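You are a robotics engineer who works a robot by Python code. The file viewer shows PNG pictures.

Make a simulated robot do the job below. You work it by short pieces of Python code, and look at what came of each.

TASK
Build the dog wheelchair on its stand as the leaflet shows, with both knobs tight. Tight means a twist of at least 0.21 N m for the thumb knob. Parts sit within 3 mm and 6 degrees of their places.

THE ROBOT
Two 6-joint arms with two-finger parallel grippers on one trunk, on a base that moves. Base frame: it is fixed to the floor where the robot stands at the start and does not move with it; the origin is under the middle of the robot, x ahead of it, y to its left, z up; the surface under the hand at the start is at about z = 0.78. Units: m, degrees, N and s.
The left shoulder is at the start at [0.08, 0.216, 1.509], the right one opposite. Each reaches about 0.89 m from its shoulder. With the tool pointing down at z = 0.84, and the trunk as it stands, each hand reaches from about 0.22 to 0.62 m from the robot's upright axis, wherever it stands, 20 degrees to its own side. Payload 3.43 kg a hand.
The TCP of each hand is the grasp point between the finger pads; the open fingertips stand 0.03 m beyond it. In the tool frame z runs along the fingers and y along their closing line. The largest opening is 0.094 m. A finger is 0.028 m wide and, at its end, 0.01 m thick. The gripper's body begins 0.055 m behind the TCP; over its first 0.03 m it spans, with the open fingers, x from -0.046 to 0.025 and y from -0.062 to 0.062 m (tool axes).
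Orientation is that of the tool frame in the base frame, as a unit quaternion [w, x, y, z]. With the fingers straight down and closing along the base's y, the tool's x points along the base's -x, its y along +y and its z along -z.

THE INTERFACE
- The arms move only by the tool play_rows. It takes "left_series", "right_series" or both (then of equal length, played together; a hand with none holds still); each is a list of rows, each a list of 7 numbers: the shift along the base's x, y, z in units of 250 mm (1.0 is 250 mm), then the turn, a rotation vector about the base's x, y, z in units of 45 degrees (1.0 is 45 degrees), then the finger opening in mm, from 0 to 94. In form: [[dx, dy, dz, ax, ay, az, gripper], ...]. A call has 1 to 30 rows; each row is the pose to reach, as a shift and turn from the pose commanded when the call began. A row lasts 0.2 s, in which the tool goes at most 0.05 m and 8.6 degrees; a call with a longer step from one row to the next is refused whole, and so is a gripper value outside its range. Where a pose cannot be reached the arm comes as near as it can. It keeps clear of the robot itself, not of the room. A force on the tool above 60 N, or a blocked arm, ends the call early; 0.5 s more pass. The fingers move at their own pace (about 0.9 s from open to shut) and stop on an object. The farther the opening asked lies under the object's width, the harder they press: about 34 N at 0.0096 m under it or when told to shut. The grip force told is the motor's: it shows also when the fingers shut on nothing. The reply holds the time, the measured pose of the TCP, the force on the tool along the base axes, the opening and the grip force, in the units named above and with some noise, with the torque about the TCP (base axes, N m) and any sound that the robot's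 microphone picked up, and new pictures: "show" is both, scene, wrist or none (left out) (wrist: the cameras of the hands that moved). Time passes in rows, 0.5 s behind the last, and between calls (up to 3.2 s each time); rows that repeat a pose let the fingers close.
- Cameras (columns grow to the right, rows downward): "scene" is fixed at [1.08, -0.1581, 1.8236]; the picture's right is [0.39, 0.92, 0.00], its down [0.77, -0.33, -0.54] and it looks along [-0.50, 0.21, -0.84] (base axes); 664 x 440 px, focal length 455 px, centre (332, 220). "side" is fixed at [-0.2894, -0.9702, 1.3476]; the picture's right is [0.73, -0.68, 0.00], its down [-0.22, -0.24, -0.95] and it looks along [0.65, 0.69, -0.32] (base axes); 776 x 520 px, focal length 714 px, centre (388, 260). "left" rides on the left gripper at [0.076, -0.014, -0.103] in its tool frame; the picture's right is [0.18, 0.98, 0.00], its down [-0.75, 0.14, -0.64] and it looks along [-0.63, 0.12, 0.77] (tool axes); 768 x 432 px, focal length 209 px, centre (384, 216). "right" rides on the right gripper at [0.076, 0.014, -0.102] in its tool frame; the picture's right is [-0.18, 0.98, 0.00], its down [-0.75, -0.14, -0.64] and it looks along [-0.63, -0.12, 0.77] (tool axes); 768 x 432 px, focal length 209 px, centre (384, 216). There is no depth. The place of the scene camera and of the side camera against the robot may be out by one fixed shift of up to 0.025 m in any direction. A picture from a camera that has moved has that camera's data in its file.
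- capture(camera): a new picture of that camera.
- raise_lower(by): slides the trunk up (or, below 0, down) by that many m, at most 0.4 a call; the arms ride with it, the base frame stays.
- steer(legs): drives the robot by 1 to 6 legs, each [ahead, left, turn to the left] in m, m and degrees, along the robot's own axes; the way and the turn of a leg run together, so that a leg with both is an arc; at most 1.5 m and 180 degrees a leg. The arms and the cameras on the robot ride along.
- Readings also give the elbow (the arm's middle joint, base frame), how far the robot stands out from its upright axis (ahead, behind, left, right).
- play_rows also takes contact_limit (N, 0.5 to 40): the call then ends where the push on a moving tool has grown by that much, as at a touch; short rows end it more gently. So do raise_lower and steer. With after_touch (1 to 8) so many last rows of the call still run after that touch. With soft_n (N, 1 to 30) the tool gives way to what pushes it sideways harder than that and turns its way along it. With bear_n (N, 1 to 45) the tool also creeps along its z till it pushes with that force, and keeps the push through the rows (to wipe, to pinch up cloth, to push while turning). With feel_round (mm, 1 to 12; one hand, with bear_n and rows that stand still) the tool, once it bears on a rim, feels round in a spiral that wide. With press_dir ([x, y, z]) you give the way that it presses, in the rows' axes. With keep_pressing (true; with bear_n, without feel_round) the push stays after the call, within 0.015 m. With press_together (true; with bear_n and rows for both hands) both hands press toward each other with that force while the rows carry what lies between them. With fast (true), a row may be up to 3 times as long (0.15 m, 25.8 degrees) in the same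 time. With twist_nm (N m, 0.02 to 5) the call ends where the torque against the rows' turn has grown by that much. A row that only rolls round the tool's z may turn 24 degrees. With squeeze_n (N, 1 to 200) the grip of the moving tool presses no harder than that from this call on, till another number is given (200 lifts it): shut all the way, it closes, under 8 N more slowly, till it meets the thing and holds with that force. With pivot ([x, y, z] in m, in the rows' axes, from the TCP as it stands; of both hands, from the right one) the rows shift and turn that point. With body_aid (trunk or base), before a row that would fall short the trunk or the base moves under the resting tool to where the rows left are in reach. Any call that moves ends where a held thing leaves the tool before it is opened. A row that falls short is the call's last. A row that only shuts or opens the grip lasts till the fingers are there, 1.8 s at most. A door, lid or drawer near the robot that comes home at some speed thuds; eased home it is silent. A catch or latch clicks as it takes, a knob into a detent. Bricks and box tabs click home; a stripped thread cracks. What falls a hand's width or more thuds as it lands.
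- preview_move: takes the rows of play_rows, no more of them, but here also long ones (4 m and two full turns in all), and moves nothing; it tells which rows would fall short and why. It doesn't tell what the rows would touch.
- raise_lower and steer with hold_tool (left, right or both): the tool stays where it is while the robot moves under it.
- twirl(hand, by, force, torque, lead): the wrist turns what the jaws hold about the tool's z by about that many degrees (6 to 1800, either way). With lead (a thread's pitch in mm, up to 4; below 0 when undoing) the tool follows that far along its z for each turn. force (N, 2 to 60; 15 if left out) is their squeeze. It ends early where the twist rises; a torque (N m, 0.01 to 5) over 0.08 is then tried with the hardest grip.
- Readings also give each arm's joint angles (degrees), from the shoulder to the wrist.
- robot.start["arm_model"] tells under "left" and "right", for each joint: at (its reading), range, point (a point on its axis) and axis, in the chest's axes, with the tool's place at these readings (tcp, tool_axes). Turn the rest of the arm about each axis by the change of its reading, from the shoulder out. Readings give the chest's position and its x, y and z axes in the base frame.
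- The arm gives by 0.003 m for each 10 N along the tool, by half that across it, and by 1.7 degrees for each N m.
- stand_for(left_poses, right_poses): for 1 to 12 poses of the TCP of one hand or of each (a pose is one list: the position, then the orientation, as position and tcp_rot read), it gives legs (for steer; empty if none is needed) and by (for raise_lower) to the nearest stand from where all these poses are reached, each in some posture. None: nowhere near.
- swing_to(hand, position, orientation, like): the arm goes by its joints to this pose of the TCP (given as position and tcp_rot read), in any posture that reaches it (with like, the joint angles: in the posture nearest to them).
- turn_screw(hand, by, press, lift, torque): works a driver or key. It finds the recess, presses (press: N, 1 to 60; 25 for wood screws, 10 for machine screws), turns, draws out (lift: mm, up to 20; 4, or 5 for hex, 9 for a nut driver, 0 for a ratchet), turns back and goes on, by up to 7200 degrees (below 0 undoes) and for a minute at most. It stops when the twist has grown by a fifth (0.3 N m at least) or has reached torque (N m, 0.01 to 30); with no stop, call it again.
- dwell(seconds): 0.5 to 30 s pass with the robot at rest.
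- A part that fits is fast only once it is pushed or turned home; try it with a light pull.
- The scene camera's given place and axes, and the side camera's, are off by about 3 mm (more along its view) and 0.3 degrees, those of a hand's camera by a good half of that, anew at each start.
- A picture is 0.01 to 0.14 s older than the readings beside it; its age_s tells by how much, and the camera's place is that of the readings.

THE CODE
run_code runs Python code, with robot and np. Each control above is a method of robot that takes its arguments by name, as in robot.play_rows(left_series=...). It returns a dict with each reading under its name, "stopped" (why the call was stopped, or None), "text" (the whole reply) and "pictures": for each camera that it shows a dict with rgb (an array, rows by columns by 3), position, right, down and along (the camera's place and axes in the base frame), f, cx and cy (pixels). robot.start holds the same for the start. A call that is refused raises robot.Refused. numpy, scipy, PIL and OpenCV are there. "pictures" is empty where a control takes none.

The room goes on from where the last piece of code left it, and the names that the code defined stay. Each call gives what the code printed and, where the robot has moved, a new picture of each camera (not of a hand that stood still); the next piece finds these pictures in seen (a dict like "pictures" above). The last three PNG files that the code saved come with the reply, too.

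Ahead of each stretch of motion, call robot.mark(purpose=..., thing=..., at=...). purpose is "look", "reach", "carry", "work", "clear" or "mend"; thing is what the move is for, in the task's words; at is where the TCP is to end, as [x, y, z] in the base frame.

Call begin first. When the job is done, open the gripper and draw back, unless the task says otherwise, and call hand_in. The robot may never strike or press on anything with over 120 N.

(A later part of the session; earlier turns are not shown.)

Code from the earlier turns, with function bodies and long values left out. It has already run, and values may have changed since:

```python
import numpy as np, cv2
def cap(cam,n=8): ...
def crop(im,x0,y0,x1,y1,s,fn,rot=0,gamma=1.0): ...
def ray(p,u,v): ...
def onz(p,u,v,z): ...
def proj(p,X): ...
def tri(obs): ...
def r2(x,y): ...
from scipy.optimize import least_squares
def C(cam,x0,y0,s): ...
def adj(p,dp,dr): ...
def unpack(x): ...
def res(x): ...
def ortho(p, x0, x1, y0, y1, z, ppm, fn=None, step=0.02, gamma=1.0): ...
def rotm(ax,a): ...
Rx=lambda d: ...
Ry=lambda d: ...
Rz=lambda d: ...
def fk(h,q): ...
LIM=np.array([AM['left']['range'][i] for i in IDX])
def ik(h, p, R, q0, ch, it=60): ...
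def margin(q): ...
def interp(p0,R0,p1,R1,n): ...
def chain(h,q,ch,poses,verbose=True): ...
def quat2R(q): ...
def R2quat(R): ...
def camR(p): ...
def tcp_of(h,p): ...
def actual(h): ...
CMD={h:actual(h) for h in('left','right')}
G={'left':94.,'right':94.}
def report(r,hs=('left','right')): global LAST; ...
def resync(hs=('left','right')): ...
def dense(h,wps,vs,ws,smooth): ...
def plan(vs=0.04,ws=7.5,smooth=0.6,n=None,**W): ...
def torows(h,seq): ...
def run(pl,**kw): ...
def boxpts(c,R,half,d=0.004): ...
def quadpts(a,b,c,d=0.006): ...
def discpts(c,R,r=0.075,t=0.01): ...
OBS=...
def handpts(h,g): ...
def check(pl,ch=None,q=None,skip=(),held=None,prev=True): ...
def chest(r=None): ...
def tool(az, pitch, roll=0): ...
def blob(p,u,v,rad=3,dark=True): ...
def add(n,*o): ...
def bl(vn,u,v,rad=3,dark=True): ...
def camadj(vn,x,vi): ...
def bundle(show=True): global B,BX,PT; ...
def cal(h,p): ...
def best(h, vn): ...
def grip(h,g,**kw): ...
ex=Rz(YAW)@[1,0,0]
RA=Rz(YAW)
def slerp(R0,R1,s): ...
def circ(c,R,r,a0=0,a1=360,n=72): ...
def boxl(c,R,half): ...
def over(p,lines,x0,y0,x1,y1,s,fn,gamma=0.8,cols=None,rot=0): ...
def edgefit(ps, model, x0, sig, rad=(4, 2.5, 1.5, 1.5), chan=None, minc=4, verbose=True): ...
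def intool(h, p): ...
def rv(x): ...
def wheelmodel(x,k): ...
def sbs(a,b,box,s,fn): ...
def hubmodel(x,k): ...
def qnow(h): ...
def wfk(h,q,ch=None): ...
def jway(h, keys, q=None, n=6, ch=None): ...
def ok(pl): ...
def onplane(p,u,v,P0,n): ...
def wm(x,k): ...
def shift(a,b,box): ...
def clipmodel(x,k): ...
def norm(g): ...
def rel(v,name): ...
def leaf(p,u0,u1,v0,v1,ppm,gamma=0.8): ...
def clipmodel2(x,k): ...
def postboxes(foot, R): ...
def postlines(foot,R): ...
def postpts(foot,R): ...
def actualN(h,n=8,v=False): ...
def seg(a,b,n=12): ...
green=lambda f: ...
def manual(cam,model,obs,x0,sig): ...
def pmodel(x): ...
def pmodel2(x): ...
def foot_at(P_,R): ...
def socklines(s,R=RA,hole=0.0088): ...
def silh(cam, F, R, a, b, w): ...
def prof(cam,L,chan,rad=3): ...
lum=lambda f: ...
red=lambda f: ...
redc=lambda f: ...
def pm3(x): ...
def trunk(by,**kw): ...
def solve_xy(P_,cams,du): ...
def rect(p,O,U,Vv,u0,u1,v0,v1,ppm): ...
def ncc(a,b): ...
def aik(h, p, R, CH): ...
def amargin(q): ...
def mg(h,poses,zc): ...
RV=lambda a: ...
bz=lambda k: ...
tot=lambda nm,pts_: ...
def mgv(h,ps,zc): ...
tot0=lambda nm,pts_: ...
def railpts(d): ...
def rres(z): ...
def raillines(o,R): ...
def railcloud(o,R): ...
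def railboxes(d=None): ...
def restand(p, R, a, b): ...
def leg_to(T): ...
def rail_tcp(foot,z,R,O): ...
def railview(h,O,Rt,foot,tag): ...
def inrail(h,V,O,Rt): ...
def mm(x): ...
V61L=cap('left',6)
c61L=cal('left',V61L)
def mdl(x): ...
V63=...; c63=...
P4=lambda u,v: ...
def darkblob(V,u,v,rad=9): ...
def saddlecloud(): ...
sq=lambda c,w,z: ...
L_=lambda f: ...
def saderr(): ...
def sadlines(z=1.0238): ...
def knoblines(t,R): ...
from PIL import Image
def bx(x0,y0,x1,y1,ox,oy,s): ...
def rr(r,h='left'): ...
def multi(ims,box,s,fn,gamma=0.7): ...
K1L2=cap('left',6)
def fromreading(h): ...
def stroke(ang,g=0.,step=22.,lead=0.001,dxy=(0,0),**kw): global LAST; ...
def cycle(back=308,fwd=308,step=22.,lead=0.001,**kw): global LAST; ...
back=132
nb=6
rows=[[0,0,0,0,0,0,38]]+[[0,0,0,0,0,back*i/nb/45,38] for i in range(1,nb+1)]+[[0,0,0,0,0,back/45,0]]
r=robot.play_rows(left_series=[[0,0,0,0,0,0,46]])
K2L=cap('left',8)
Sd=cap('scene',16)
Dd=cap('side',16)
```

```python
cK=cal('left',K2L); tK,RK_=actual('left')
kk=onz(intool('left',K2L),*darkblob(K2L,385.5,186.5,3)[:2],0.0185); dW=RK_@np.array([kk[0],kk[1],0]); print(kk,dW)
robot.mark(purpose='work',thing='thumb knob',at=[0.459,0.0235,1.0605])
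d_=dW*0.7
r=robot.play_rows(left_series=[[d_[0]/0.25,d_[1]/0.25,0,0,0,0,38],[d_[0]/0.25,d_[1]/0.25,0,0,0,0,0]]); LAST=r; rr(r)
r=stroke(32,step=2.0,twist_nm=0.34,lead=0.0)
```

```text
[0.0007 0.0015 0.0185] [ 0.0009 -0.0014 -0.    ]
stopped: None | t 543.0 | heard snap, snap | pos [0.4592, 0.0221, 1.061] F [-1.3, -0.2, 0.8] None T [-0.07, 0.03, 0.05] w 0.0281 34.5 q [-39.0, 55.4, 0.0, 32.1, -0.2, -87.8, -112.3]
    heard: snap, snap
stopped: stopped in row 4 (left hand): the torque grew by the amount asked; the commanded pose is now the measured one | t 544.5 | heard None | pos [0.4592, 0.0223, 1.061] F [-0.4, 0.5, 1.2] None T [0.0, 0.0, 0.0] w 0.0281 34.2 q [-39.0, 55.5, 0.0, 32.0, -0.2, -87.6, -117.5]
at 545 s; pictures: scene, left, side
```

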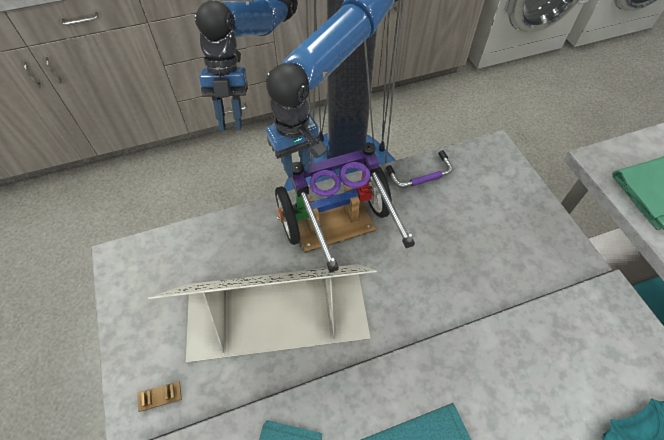

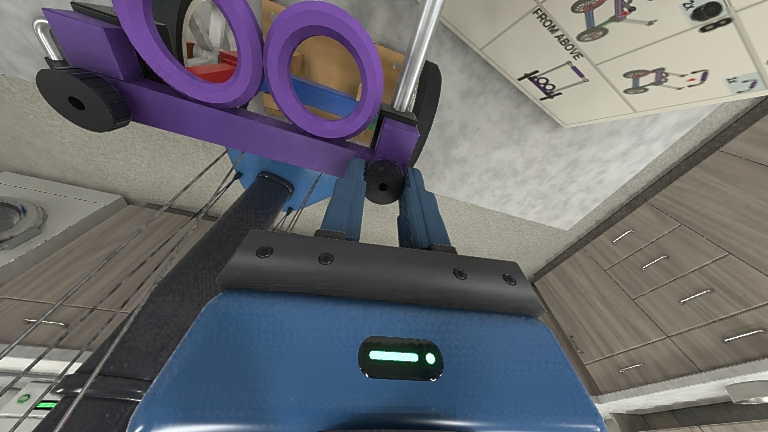

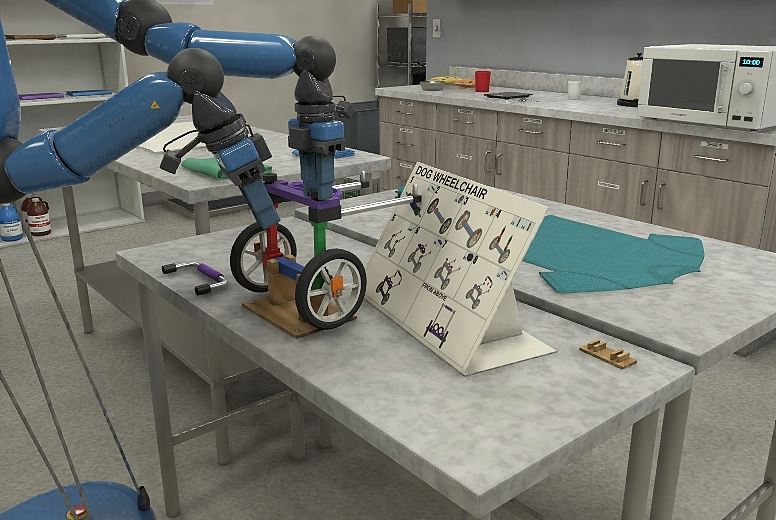

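```python
robot.mark(purpose='clear',thing='thumb knob',at=[0.459,0.0225,1.0605])
dz_=-0.0007/0.25
r=robot.play_rows(left_series=[[0,0,dz_,0,0,0,0],[0,0,dz_,0,0,0,46]]); LAST=r; rr(r)
K2L=cap('left',8); Sd=cap('scene',16); Dd=cap('side',16); Rd=cap('right',8)
cS=cal('scene',Sd); cD=cal('side',Dd)
# yoke points
def cp(x,y,ox,oy,s): return (ox+x/s-0.5,oy+y/s-0.5)
Y_={'mouthR':(cp(185,362,375,140,14),cp(650,572,150,250,14)),'mouthL':(cp(918,160,375,140,14),cp(185,277,150,250,14)),
    'sockR_top':(cp(243,472,375,140,14),cp(835,527,150,250,14)),'sockL_top':(cp(987,265,375,140,14),cp(362,238,150,250,14)),
    'barR':(cp(518,600,375,140,14),cp(992,395,150,250,14)),'barL':(cp(935,472,375,140,14),cp(700,228,150,250,14))}
for k,(a,b) in Y_.items(): print(k,np.round(tri([(cS,*a),(cD,*b)])[0],4),np.round(onz(cS,*a,0.789),4))
crop(V63,0,0,768,432,2,'a.png'); crop(V61L,0,0,768,432,2,'b.png'); crop(K1L2,140,0,320,135,7,'c.png',gamma=0.8)
```

```text
stopped: None | t 545.6 | heard None | pos [0.4585, 0.0226, 1.0588] F [-0.5, 0.2, 0.2] None T [0.01, 0.03, -0.05] w 0.046 0.2 q [-39.1, 55.4, 0.0, 32.0, -0.2, -87.5, -117.3]
mouthR [0.3605 0.3256 0.7917] [0.3577 0.3276 0.789 ]
mouthL [0.3707 0.4942 0.7914] [0.369  0.4958 0.789 ]
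sockR_top [0.3905 0.3238 0.7912] [0.3884 0.3254 0.789 ]
sockL_top [0.4011 0.4932 0.7909] [0.4    0.4943 0.789 ]
barR [0.4398 0.3613 0.7893] [0.4395 0.3615 0.789 ]
barL [0.4434 0.4564 0.7907] [0.4438 0.456  0.789 ]
at 546 s; pictures: scene, left, side, a.png, b.png, c.png
```

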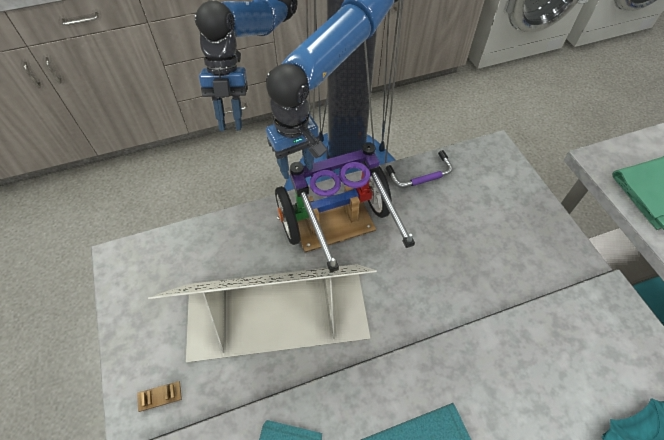

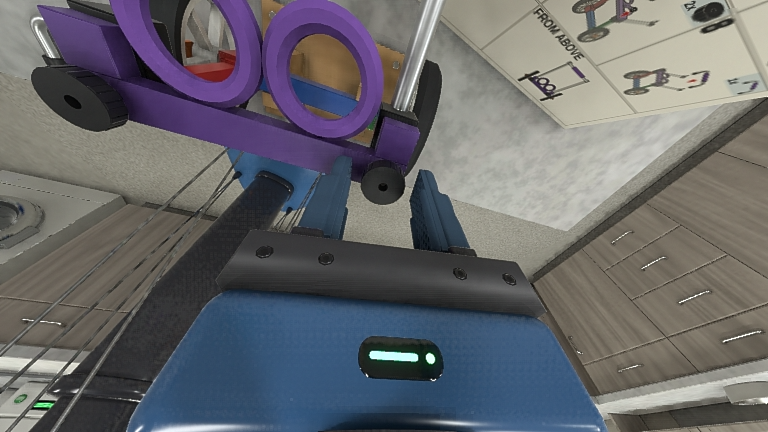

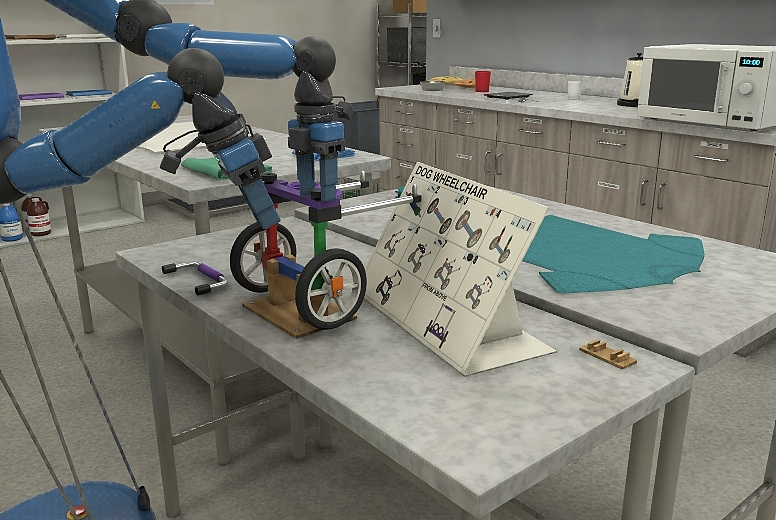

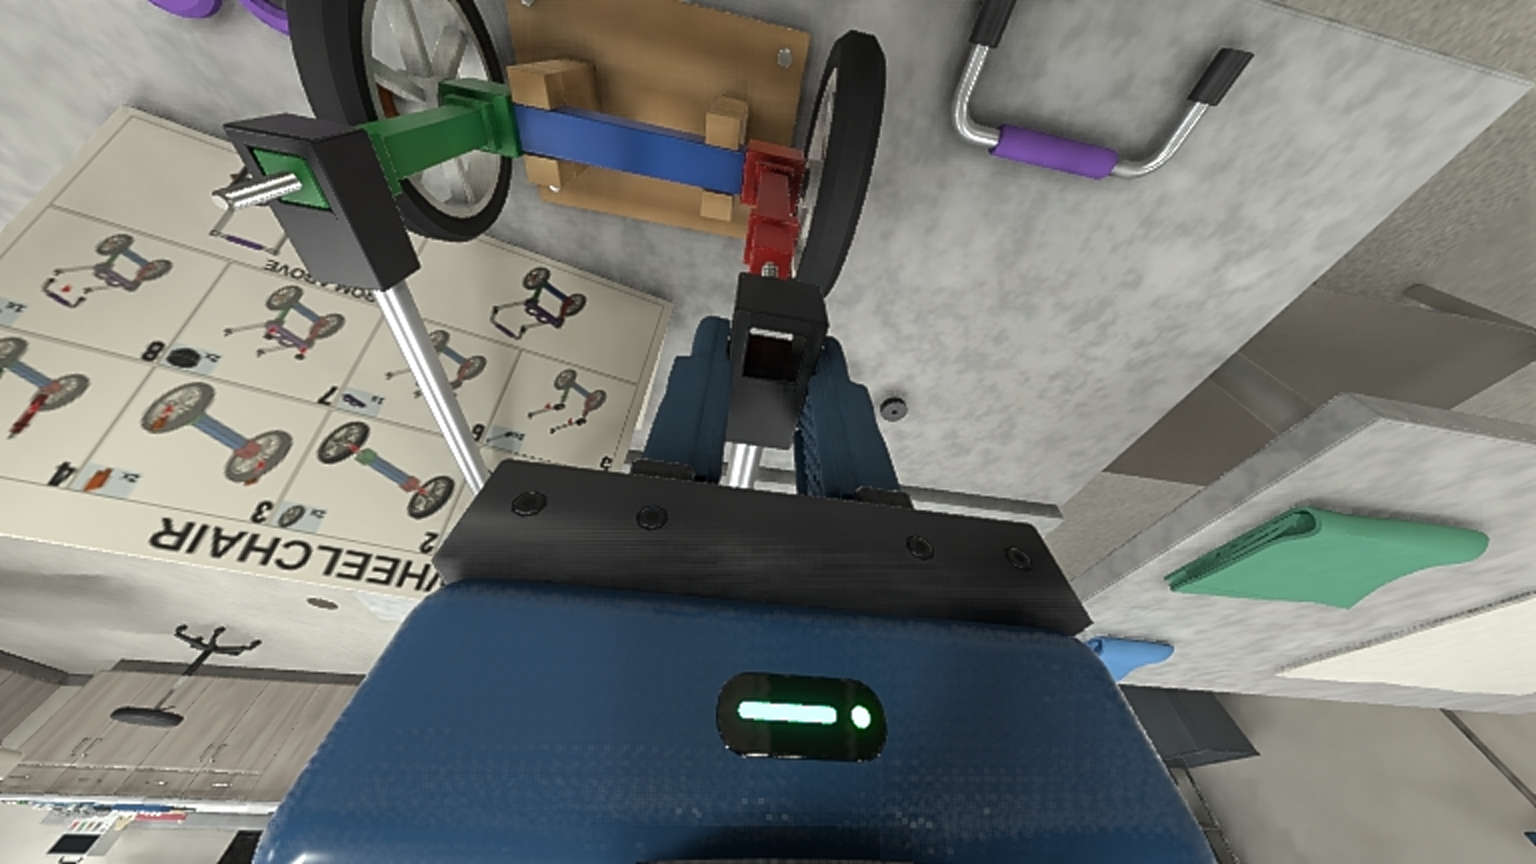

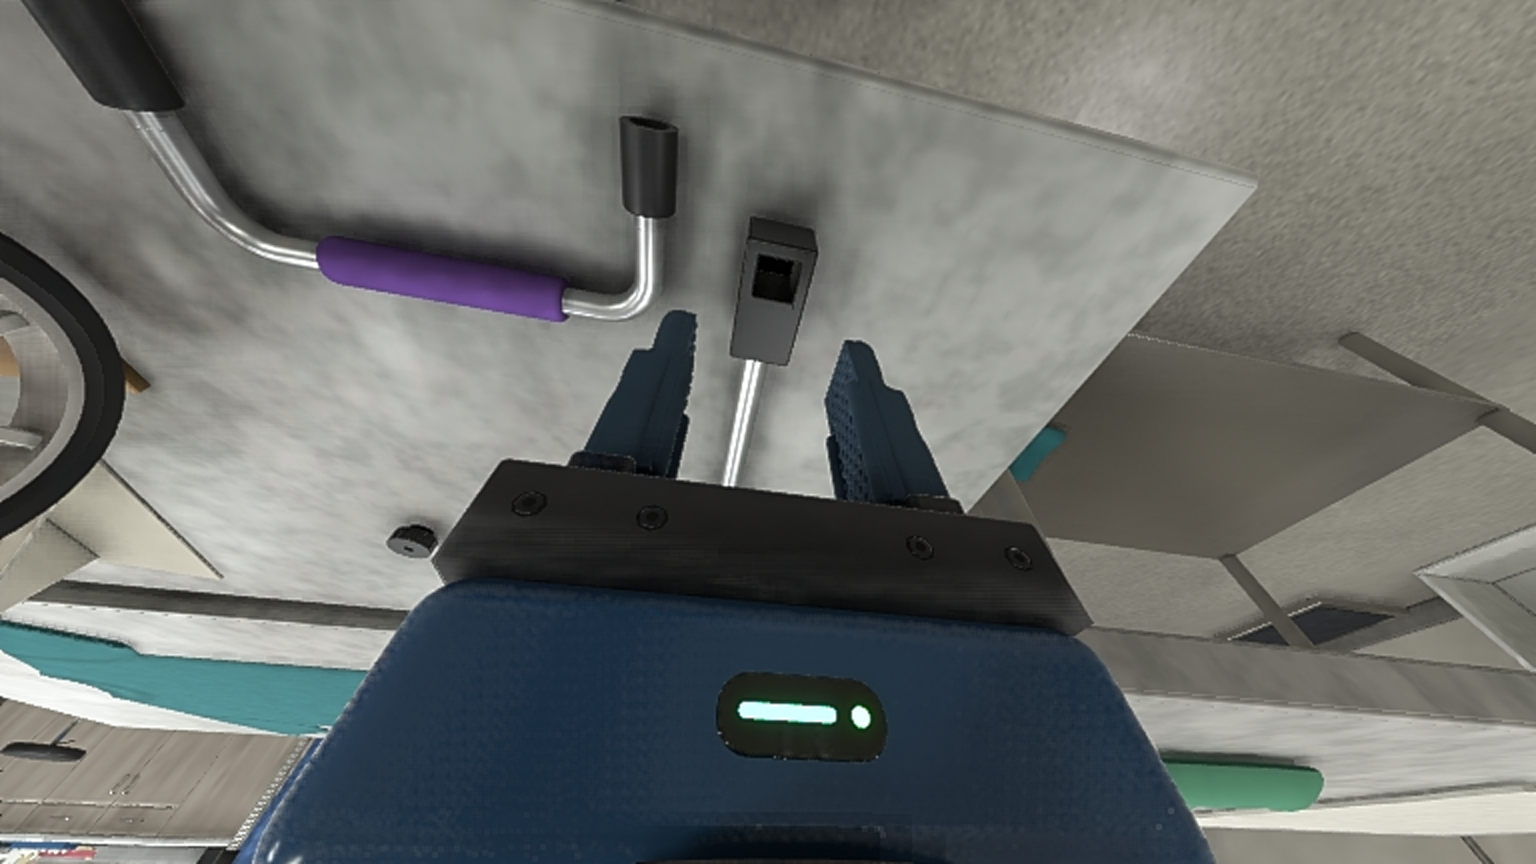

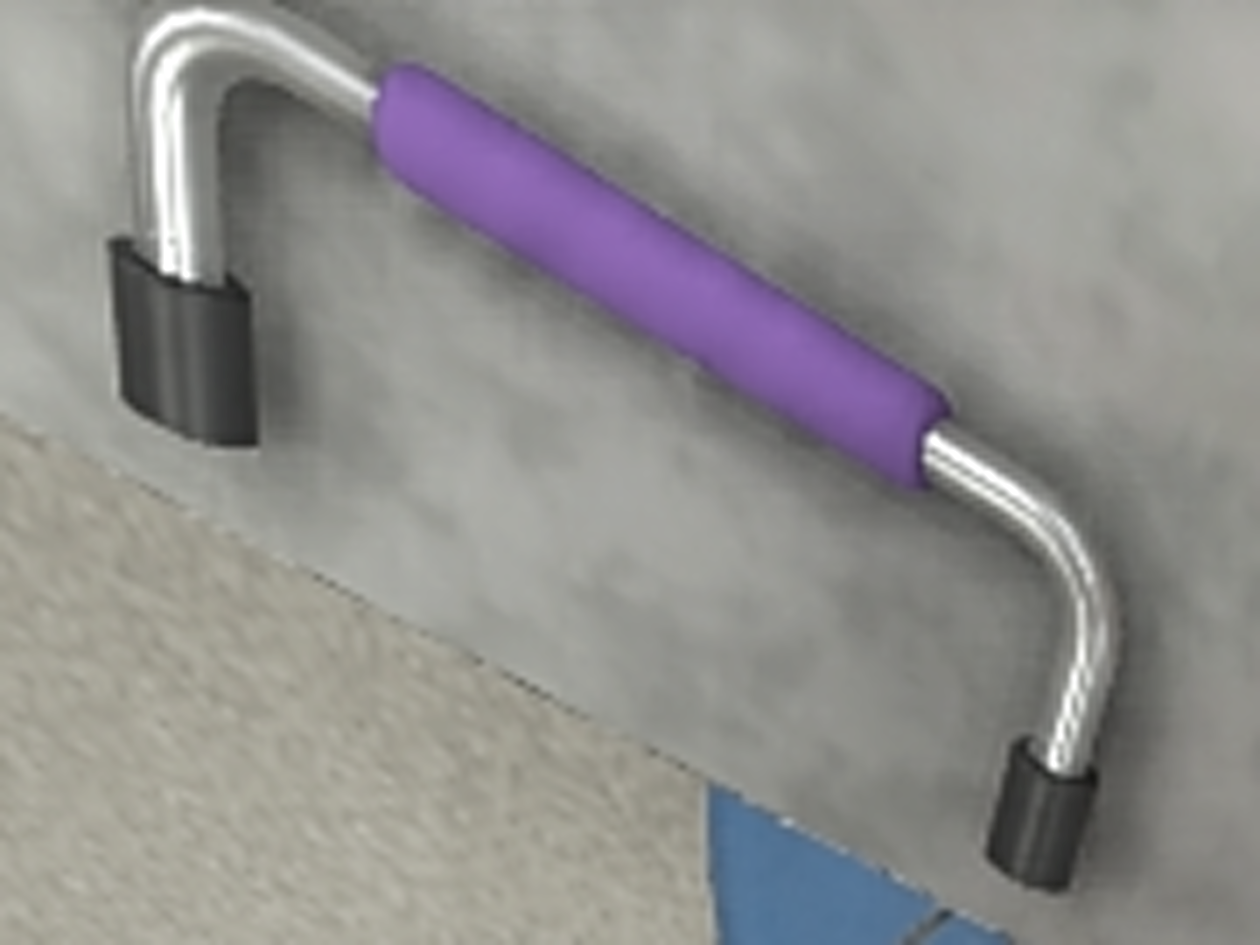

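```python
YB=np.array([0.4416,0.4088,0.7895])
PINC=np.array([0.4642,0.1077,0])+0.230*ex
print(PINC, np.round(tool(0,90,-90),2))
ch0=chest()
for th in (8,12,16):
  for roll in (-90,90):
    Rg_=RA@Ry(th)@tool(0,90,roll); Rp_=RA@Ry(th-90)@tool(0,90,roll)
    pg_=YB-0.0245*Rg_[:,2]; pp_=PINC+[0,0,1.072]-0.0245*Rp_[:,2]
    for cz in (1.491,1.45,1.41,1.37):
        c=ch0.copy(); c[2]=cz
        f=lambda p,R: [np.round(q).astype(int).tolist() for q in aik('left',p,R,c)]
        print(th,roll,cz,'pick',f(pg_,Rg_),'place',f(pp_,Rp_),f(pp_+[0,0,0.04],Rp_))
print(LIM)
```

```text
[0.6938 0.0945 0.    ] [[-0. -1.  0.]
 [-1.  0.  0.]
 [ 0.  0. -1.]]
8 -90 1.491 pick [[-5, 7, 67, 3, -82, 111]] place [[-34, -9223372036854775808, -9223372036854775808, -130, -82, -90]] [[-34, 41, 38, -89, -50, -172]]
8 -90 1.45 pick [[-5, 5, 78, 3, -90, 111]] place [[-34, 41, 39, -88, -50, -173]] [[-34, 38, 51, -81, -51, 175]]
8 -90 1.41 pick [[-5, 4, 87, 3, -98, 112]] place [[-34, 38, 51, -81, -51, 175]] [[-34, 37, 59, -75, -52, 165]]
8 -90 1.37 pick [[-5, 4, 94, 3, -105, 112]] place [[-34, 37, 59, -75, -52, 165]] [[-34, 38, 65, -70, -54, 157]]
8 90 1.491 pick [[-5, 7, 67, 3, -82, -69]] place [[-34, -9223372036854775808, -9223372036854775808, -130, -82, 90]] [[-34, 41, 38, -89, -50, 8]]
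8 90 1.45 pick [[-5, 5, 78, 3, -90, -69]] place [[-34, 41, 39, -88, -50, 7]] [[-34, 38, 51, -81, -51, -5]]
8 90 1.41 pick [[-5, 4, 87, 3, -98, -68]] place [[-34, 38, 51, -81, -51, -5]] [[-34, 37, 59, -75, -52, -15]]
8 90 1.37 pick [[-5, 4, 94, 3, -105, -68]] place [[-34, 37, 59, -75, -52, -15]] [[-34, 38, 65, -70, -54, -23]]
12 -90 1.491 pick [[-4, 10, 63, 4, -85, 110]] place [[-34, 46, 23, -92, -49, -163]] [[-34, 40, 43, -80, -50, 179]]
12 -90 1.45 pick [[-4, 8, 74, 4, -93, 110]] place [[-34, 40, 43, -80, -50, 179]] [[-34, 38, 54, -73, -52, 168]]
12 -90 1.41 pick [[-4, 6, 83, 4, -101, 111]] place [[-34, 38, 54, -73, -52, 168]] [[-34, 38, 61, -68, -54, 159]]
12 -90 1.37 pick [[-4, 6, 91, 4, -108, 112]] place [[-34, 38, 61, -68, -54, 159]] [[-34, 39, 67, -64, -57, 152]]
12 90 1.491 pick [[-4, 10, 63, 4, -85, -70]] place [[-34, 46, 23, -92, -49, 17]] [[-34, 40, 43, -80, -50, -1]]
12 90 1.45 pick [[-4, 8, 74, 4, -93, -70]] place [[-34, 40, 43, -80, -50, -1]] [[-34, 38, 54, -73, -52, -12]]
12 90 1.41 pick [[-4, 6, 83, 4, -101, -69]] place [[-34, 38, 54, -73, -52, -12]] [[-34, 38, 61, -68, -54, -21]]
12 90 1.37 pick [[-4, 6, 91, 4, -108, -68]] place [[-34, 38, 61, -68, -54, -21]] [[-34, 39, 67, -64, -57, -28]]
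16 -90 1.491 pick [[-3, 13, 58, 5, -86, 109]] place [[-33, 44, 31, -82, -48, -174]] [[-33, 40, 46, -73, -50, 172]]
16 -90 1.45 pick [[-3, 10, 70, 5, -95, 110]] place [[-33, 40, 46, -72, -50, 172]] [[-33, 38, 56, -66, -53, 162]]
16 -90 1.41 pick [[-3, 9, 79, 6, -103, 110]] place [[-33, 38, 56, -66, -53, 162]] [[-33, 39, 63, -62, -56, 154]]
16 -90 1.37 pick [[-3, 8, 87, 6, -110, 111]] place [[-33, 39, 63, -62, -56, 154]] [[-33, 40, 68, -58, -59, 148]]
16 90 1.491 pick [[-3, 13, 58, 5, -86, -71]] place [[-33, 44, 31, -82, -48, 6]] [[-33, 40, 46, -73, -50, -8]]
16 90 1.45 pick [[-3, 10, 70, 5, -95, -70]] place [[-33, 40, 46, -72, -50, -8]] [[-33, 38, 56, -66, -53, -18]]
16 90 1.41 pick [[-3, 9, 79, 6, -103, -70]] place [[-33, 38, 56, -66, -53, -18]] [[-33, 39, 63, -62, -56, -26]]
16 90 1.37 pick [[-3, 8, 87, 6, -110, -69]] place [[-33, 39, 63, -62, -56, -26]] [[-33, 40, 68, -58, -59, -32]]
[[-107.  107.]
 [ -66.  124.]
 [   2.  147.]
 [-164.  164.]
 [-115.  115.]
 [-172.  172.]]
at 546 s; pictures: none, as the robot has not moved
```

```python
TH=11
RYG=RA@Ry(TH)@tool(0,90,90); RYP=RA@Ry(TH-90)@tool(0,90,90)
print(np.round(RYG,3),np.round(RYP,3))
def knobcloud(c): 
    return np.array([[c[0]+0.0152*np.cos(a)*s,c[1]+0.0152*np.sin(a)*s,z] for a in np.linspace(0,6.28,24) for s in (0.5,1) for z in (1.030,1.041)])
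OBS['knobs']=np.r_[knobcloud((0.4705,0.1925)),knobcloud((0.4605,0.0229))]
fromreading('left'); U,_,Vt=np.linalg.svd(CMD['left'][1]); CMD['left']=(CMD['left'][0],U@Vt); G['left']=46.
p,R=CMD['left']
pYg=YB-0.024*RYG[:,2]
hovY=pYg-0.055*RYG[:,2]+np.array([0,0,0.075])
Rm=Rz(-20)@Ry(-9)@Rz(20)@slerp(R,RA@tool(0,90,90),0.5)
pl=plan(left=[(p+np.array([0,0,0.026]),R,46.,0.4),(np.array([0.515,0.16,1.085]),Rm,40.),(np.array([0.505,0.31,1.05]),slerp(Rm,RYG,0.45),34.),(hovY,RYG,31.)])
print(len(pl['left']),check(pl))
for s in pl['left']: print(np.round(s[0],3),np.round(s[1][:,2],2))
```

```text
[[ 0.058  0.98  -0.19 ]
 [ 0.998 -0.057  0.011]
 [ 0.    -0.191 -0.982]] [[ 0.058  0.19   0.98 ]
 [ 0.998 -0.011 -0.057]
 [-0.     0.982 -0.191]]
left 17 rows; margin 2 (row 11, joint 4) err 0.0000 end q [  -4    7   91    4 -108  -69] near(mm,row): {('hand', 'knobs'): (4, 8), ('hand', 'gpost'): (20, 2), ('hand', 'railR'): (27, 0), ('hand', 'saddle'): (10, 0), ('hand', 'rpost'): (18, 8)}
every row is in reach
17 {'left': array([  -3.8784,    6.895 ,   90.9909,    4.0101, -108.185 ,  -68.7945])}
[0.459 0.023 1.064] [ 0.  0. -1.]
[0.459 0.024 1.075] [ 0.  0. -1.]
[0.464 0.035 1.084] [ 0.01 -0.01 -1.  ]
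[0.473 0.058 1.085] [ 0.03 -0.02 -1.  ]
[0.483 0.081 1.085] [ 0.06 -0.03 -1.  ]
[0.492 0.105 1.085] [ 0.08 -0.04 -1.  ]
[0.502 0.13  1.085] [ 0.11 -0.05 -0.99]
[0.511 0.154 1.084] [ 0.13 -0.05 -0.99]
[0.513 0.188 1.078] [ 0.12 -0.04 -0.99]
[0.511 0.224 1.07 ] [ 0.09 -0.02 -1.  ]
[0.508 0.263 1.061] [ 0.05 -0.01 -1.  ]
[0.504 0.3   1.049] [ 0.01  0.01 -1.  ]
[0.495 0.329 1.028] [-0.04  0.01 -1.  ]
[0.483 0.355 1.001] [-0.09  0.02 -1.  ]
[0.471 0.38  0.973] [-0.14  0.02 -0.99]
[0.461 0.4   0.951] [-0.17  0.01 -0.98]
[0.457 0.408 0.942] [-0.19  0.01 -0.98]
at 546 s; pictures: scene, side
```

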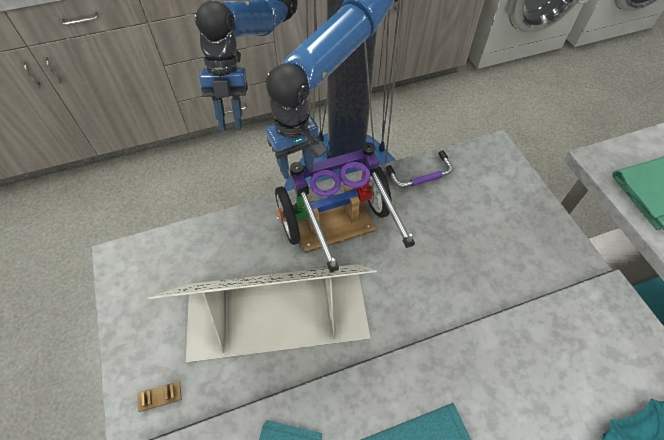

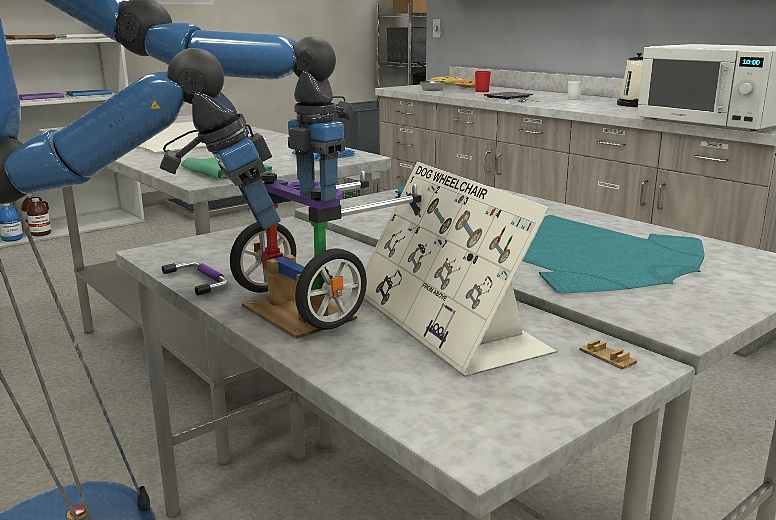

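```python
pl=plan(left=[(p+np.array([0,0,0.028]),R,46.,0.4),(np.array([0.545,0.17,1.098]),Rm,40.),(np.array([0.525,0.31,1.06]),slerp(Rm,RYG,0.45),34.),(hovY,RYG,31.)])
print(len(pl['left']),check(pl))
robot.mark(purpose='reach',thing='yoke',at=pYg.round(4).tolist())
r=run(pl); rr(r)
r=trunk(-0.075)
VY=cap('left',6); cY=cal('left',VY); tY,RY=actual('left')
def cyl(p0,p1,rad,n=16):
    d=(p1-p0)/np.linalg.norm(p1-p0); a=np.cross(d,[0.3,0.2,1]); a/=np.linalg.norm(a); b=np.cross(d,a)
    ring=lambda c:np.array([c+rad*(np.cos(t)*a+np.sin(t)*b) for t in np.linspace(0,2*np.pi,n+1)])
    return [ring(p0),ring(p1),np.array([p0,p1])]
YM=dict(h=0.076,sl=0.030,sr=0.0095,bl=0.0475,br=0.010,a=0.085)
def yokelines(c,Ry_,M=None):
    M=M or YM  # yoke frame: x = up (sockets -> bar), y = along bar
    T=lambda v:c+Ry_@np.array(v,float)
    L_=cyl(T([0,-M['bl'],0]),T([0,M['bl'],0]),M['br'])
    for s in (-1,1): L_+=cyl(T([-M['h'],s*M['a'],0]),T([-M['h']+M['sl'],s*M['a'],0]),M['sr'])
    return L_
over(cY,yokelines(YB,RA),250,0,560,260,4.5,'a.png',gamma=0.8)
```

```text
left 17 rows; margin 1 (row 11, joint 4) err 0.0000 end q [  -4    7   91    4 -108  -69] near(mm,row): {('hand', 'knobs'): (8, 0), ('hand', 'gpost'): (21, 0), ('hand', 'railR'): (27, 0), ('hand', 'saddle'): (11, 0)}
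every row is in reach
17 {'left': array([  -3.8784,    6.895 ,   90.9909,    4.0101, -108.185 ,  -68.7945])}
stopped: None | t 549.5 | base [-0.0174, 0.3904, -19.7] chest z 1.4914
 left: at [0.4564 0.4082 0.94  ] cmd-act mm [ 0.3 -0.3  2.1] deg [-0.1 -0.  -0.2] F [0.6, 0.1, -0.4] T [-0.02, -0.01, -0.01] w 0.0314 gf 0.0 q [  -4    7    0   91    4 -108  -69]
  > left joints allow a turn about the tool's z of: [100.0, -240.0]
stopped: None | t 549.5 | heard None | pos [0.4589, 0.4106, 0.9402] F [0.6, 0.1, -0.4] None T [-0.02, -0.01, -0.01] w 0.0314 0.0 q [-3.6, 7.0, 0.0, 90.9, 3.9, -108.1, -68.9]
stopped: None | t 550.9 | base [-0.0174, 0.3903, -19.7] chest z 1.416
 left: at [0.4575 0.4082 0.8658] cmd-act mm [-0.8 -0.2  0.8] deg [-0.1  0.1 -0.2] F [0.7, 0.2, 0.3] T [-0.05, 0.0, -0.01] w 0.0314 gf 0.0 q [  -4    7    0   91    4 -108  -69]
 right: at [ 0.2782 -0.0725  0.9896] cmd-act mm [ 1.8  2.5 -1.6] deg [ 0.5  0.2 -0.1] F [-0.2, 0.2, -0.6] T [0.0, 0.03, 0.03] w 0.0274 gf 0.0 q [ 23  -5   0 125   8 -99 -20]
at 551 s; pictures: scene, right, left, side, a.png
```

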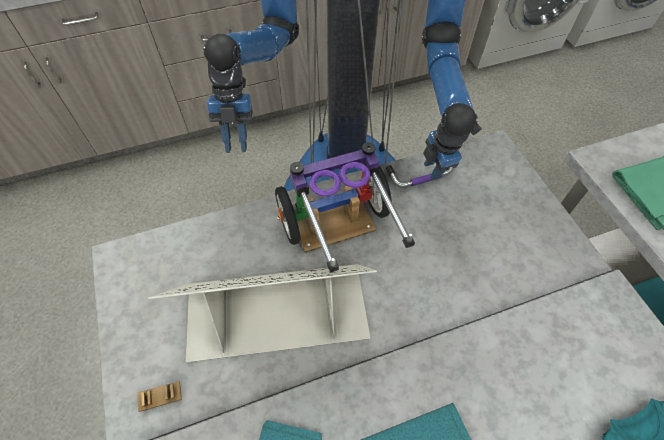

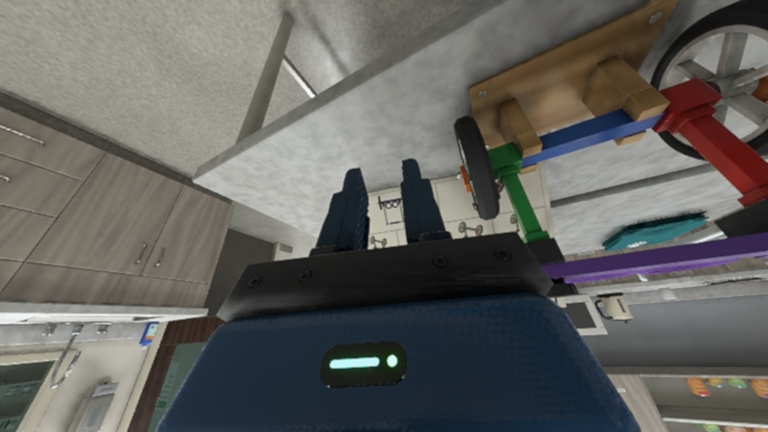

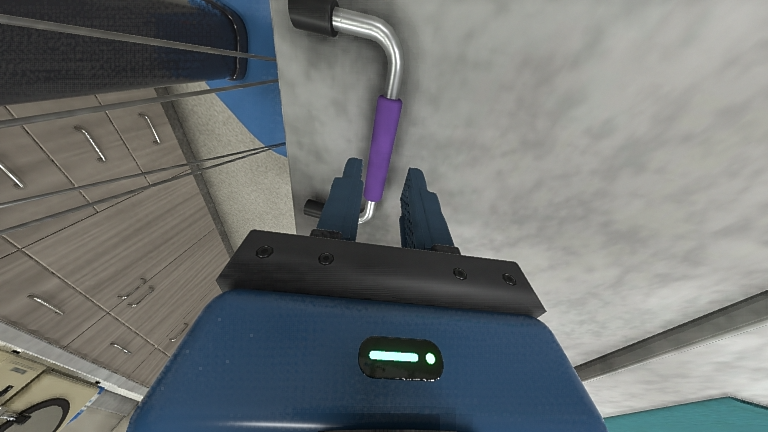

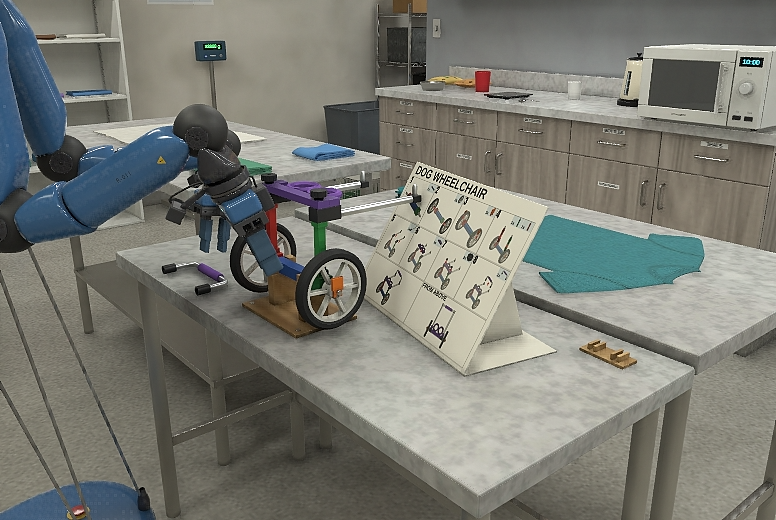

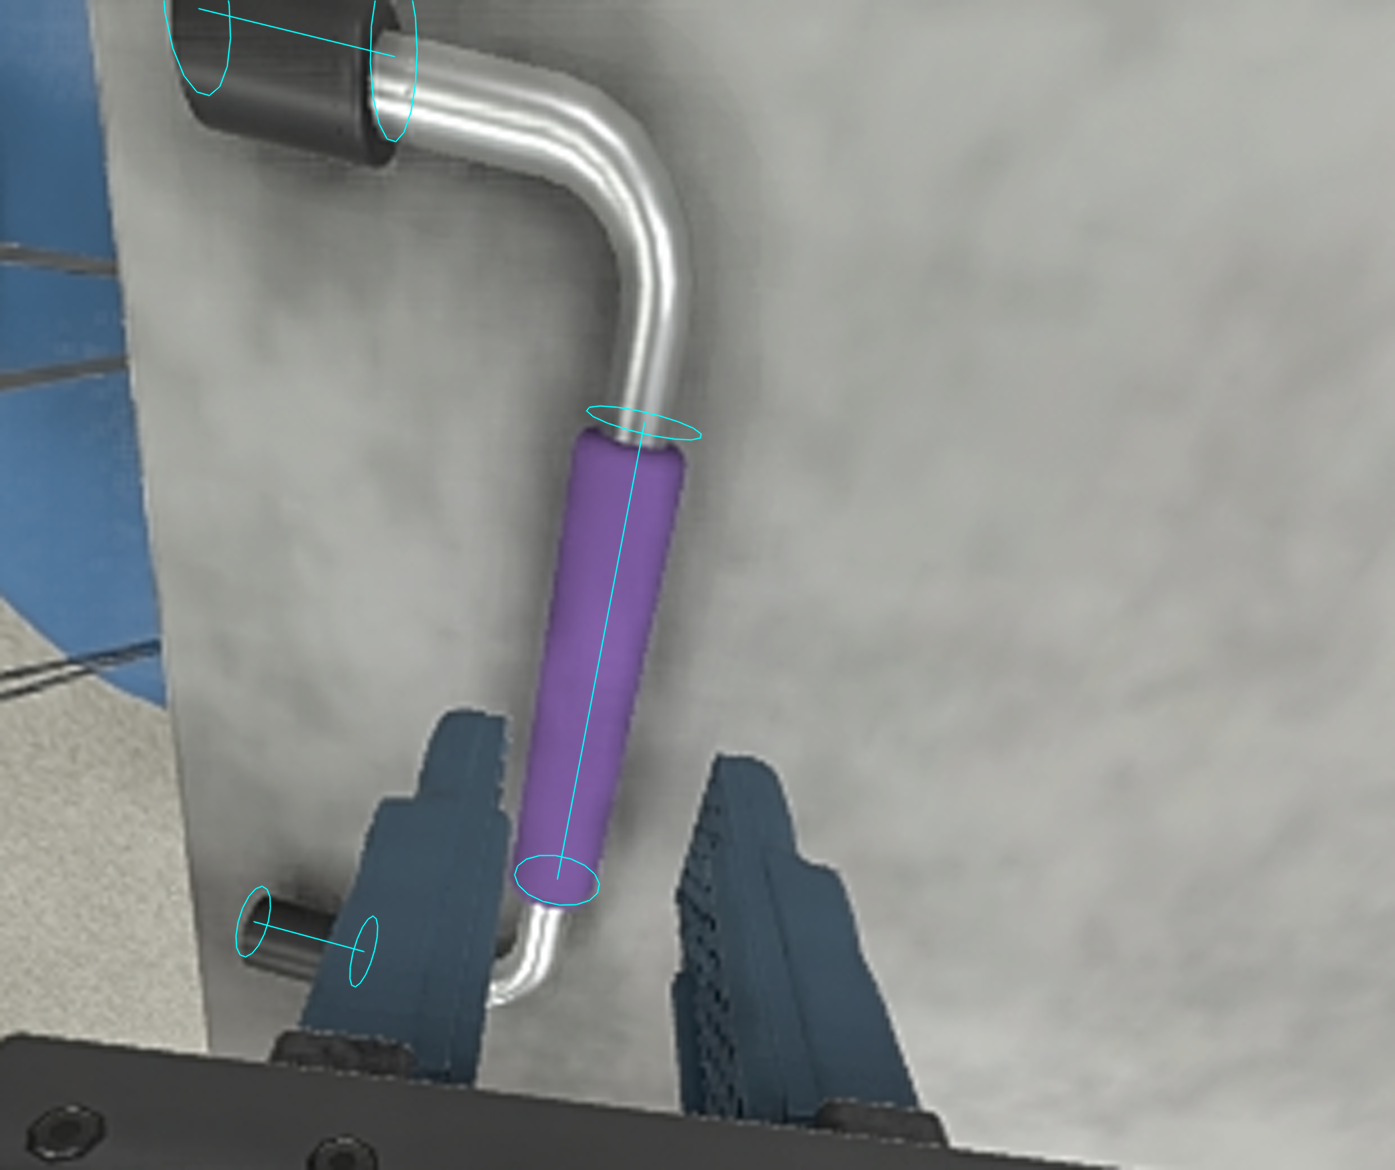

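```python
from scipy.ndimage import map_coordinates, gaussian_filter
def projN(cam,P):
    return np.array([proj(cam,p_) for p_ in P])
def silpts(cam,p0,p1,rad,ts,sides=(1,-1)):
    d=(p1-p0)/np.linalg.norm(p1-p0); out=[]
    for sgn in sides:
        for t in ts:
            p_=p0+(p1-p0)*t; w=np.array(cam['position'])-p_; w=w-d*(w@d); D_=np.linalg.norm(w); w/=D_
            n=np.cross(d,w)*sgn; sa=rad/D_
            out.append((p_+rad*(np.sqrt(1-sa*sa)*n+sa*w),d))
    return out
def ringpts(cam,c,dout,rad,n=7,full=False):
    # outline part of an end ring; dout = outward axis direction
    w=np.array(cam['position'])-c; facing=w@dout>0
    w=w-dout*(w@dout); w/=np.linalg.norm(w); b=np.cross(dout,w)
    if facing: w=-w
    angs=np.linspace(-1.0,1.0,n)
    return [(c+rad*(np.cos(a)*w+np.sin(a)*b),-np.sin(a)*w+np.cos(a)*b) for a in angs]
def edgeobs(cam,img,pts,rng=3.0,mask=None):
    res=[]
    for P,d in pts:
        u=np.array(proj(cam,P)); t=np.array(proj(cam,P+d*0.001))-u; t/=np.linalg.norm(t); n=np.array([-t[1],t[0]])
        H_,W_=img.shape[:2]
        if not(4<u[0]<W_-5 and 4<u[1]<H_-5) or (mask is not None and mask(u)): res.append(None); continue
        s=np.arange(-rng,rng+0.01,0.25)
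        pr=np.stack([map_coordinates(img[...,k],[u[1]+s*n[1],u[0]+s*n[0]],order=1) for k in range(3)],1)
        g=np.linalg.norm(np.gradient(pr,axis=0),axis=1); i=int(np.argmax(g))
        if i<2 or i>len(s)-3 or g[i]<2.5: res.append(None); continue
        lo,hi=max(0,i-3),min(len(s),i+4); w=np.maximum(g[lo:hi]-0.5*g[i],0); s0=(w*s[lo:hi]).sum()/w.sum()
        res.append((u+s0*n,n))
    return res
def fitedges(views,model,x0,sig,its=(4,2.5,1.5),verbose=True):
    x0=np.array(x0,float); sig=np.array(sig,float); x=x0.copy()
    imgs=[gaussian_filter(v[1]['rgb'].astype(float),(0.5,0.5,0)) for v in views]
    for rng in its:
        O=[edgeobs(v[0],imgs[i],model(x,i,v[0]),rng,v[2] if len(v)>2 else None) for i,v in enumerate(views)]
        def f(z):
            xx=x0+z*sig; rs=[]
            for i,v in enumerate(views):
                for (P,d),o in zip(model(xx,i,v[0]),O[i]):
                    if o is not None: rs.append((np.array(proj(v[0],P))-o[0])@o[1]/0.35)
            return np.r_[rs,z]
        s=least_squares(f,(x-x0)/sig,loss='soft_l1'); x=x0+s.x*sig
    n=len(s.fun)-len(x0)
    if verbose: print('n',n,'median px',np.median(np.abs(s.fun[:n]))*0.35)
    fitedges.O=O
    return x
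def yokepts(cam,c,R_,M,legs=(-1,1),bar=True):
    T=lambda v:c+R_@np.array(v,float); P=[]
    if bar:
        P+=silpts(cam,T([0,-M['bl'],0]),T([0,M['bl'],0]),M['br'],np.linspace(0.08,0.92,12))
        for s in (-1,1):
            cc_=T([0,s*M['bl'],0])
            if (np.array(cam['position'])-cc_)@(R_[:,1]*s)<0: P+=ringpts(cam,cc_,R_[:,1]*s,M['br']*0.97,5)
    for s in legs:
        a0,a1=T([-M['h'],s*M['a'],0]),T([-M['h']+M['sl'],s*M['a'],0])
        P+=silpts(cam,a0,a1,M['sr'],np.linspace(0.12,0.88,7))
        P+=ringpts(cam,a0,-R_[:,0],M['sr'],7)
    return P
def fingermask(V):
    a=V['rgb'].astype(float); m=((a[...,2]>a[...,0]+12)&(a[...,1]>a[...,0]+5)); m[232:,:]=True
    m=cv2.dilate(m.astype('uint8'),np.ones((7,7),'uint8'))>0
    return lambda u: m[int(round(u[1])),int(round(u[0]))]
vs_=[(cY,VY,fingermask(VY)),(cal('left',K1L2),K1L2,fingermask(K1L2)),(c61L,V61L,fingermask(V61L)),(c63,V63,fingermask(V63))]
def ym(x,i,cam):
    M=dict(h=x[4],sl=0.030,sr=x[5],bl=x[6],br=x[7],a=x[8])
    off=np.zeros(3) if i==0 else x[9+3*(i-1):12+3*(i-1)]
    return yokepts(cam,x[:3]+off,Rz(x[3]),M)
x0_=[0.4408,0.4065,0.7895,-3.3,0.076,0.0095,0.0465,0.010,0.085]+[0]*9
xY=fitedges(vs_,ym,x0_,[0.003,0.003,0.001,1,0.003,0.001,0.002,0.001,0.0007]+[0.002]*9)
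print(np.round(xY,4))
YM=dict(h=xY[4],sl=0.030,sr=xY[5],bl=xY[6],br=xY[7],a=xY[8])
over(cY,yokelines(xY[:3],Rz(xY[3])),250,0,560,260,4.5,'a.png',gamma=0.8)
over(vs_[1][0],yokelines(xY[:3]+xY[9:12],Rz(xY[3])),140,0,320,135,7,'b.png',gamma=0.8)
over(vs_[2][0],yokelines(xY[:3]+xY[12:15],Rz(xY[3])),0,0,360,180,4,'c.png',gamma=0.8)
```

```text
n 238 median px 0.18699562821868312
[ 0.4399  0.4062  0.7897 -3.2758  0.0738  0.0097  0.0463  0.0095  0.0845  0.0012  0.0026 -0.0003  0.0023  0.0001  0.0005  0.0038 -0.0004  0.0007]
at 551 s; pictures: a.png, b.png, c.png
```

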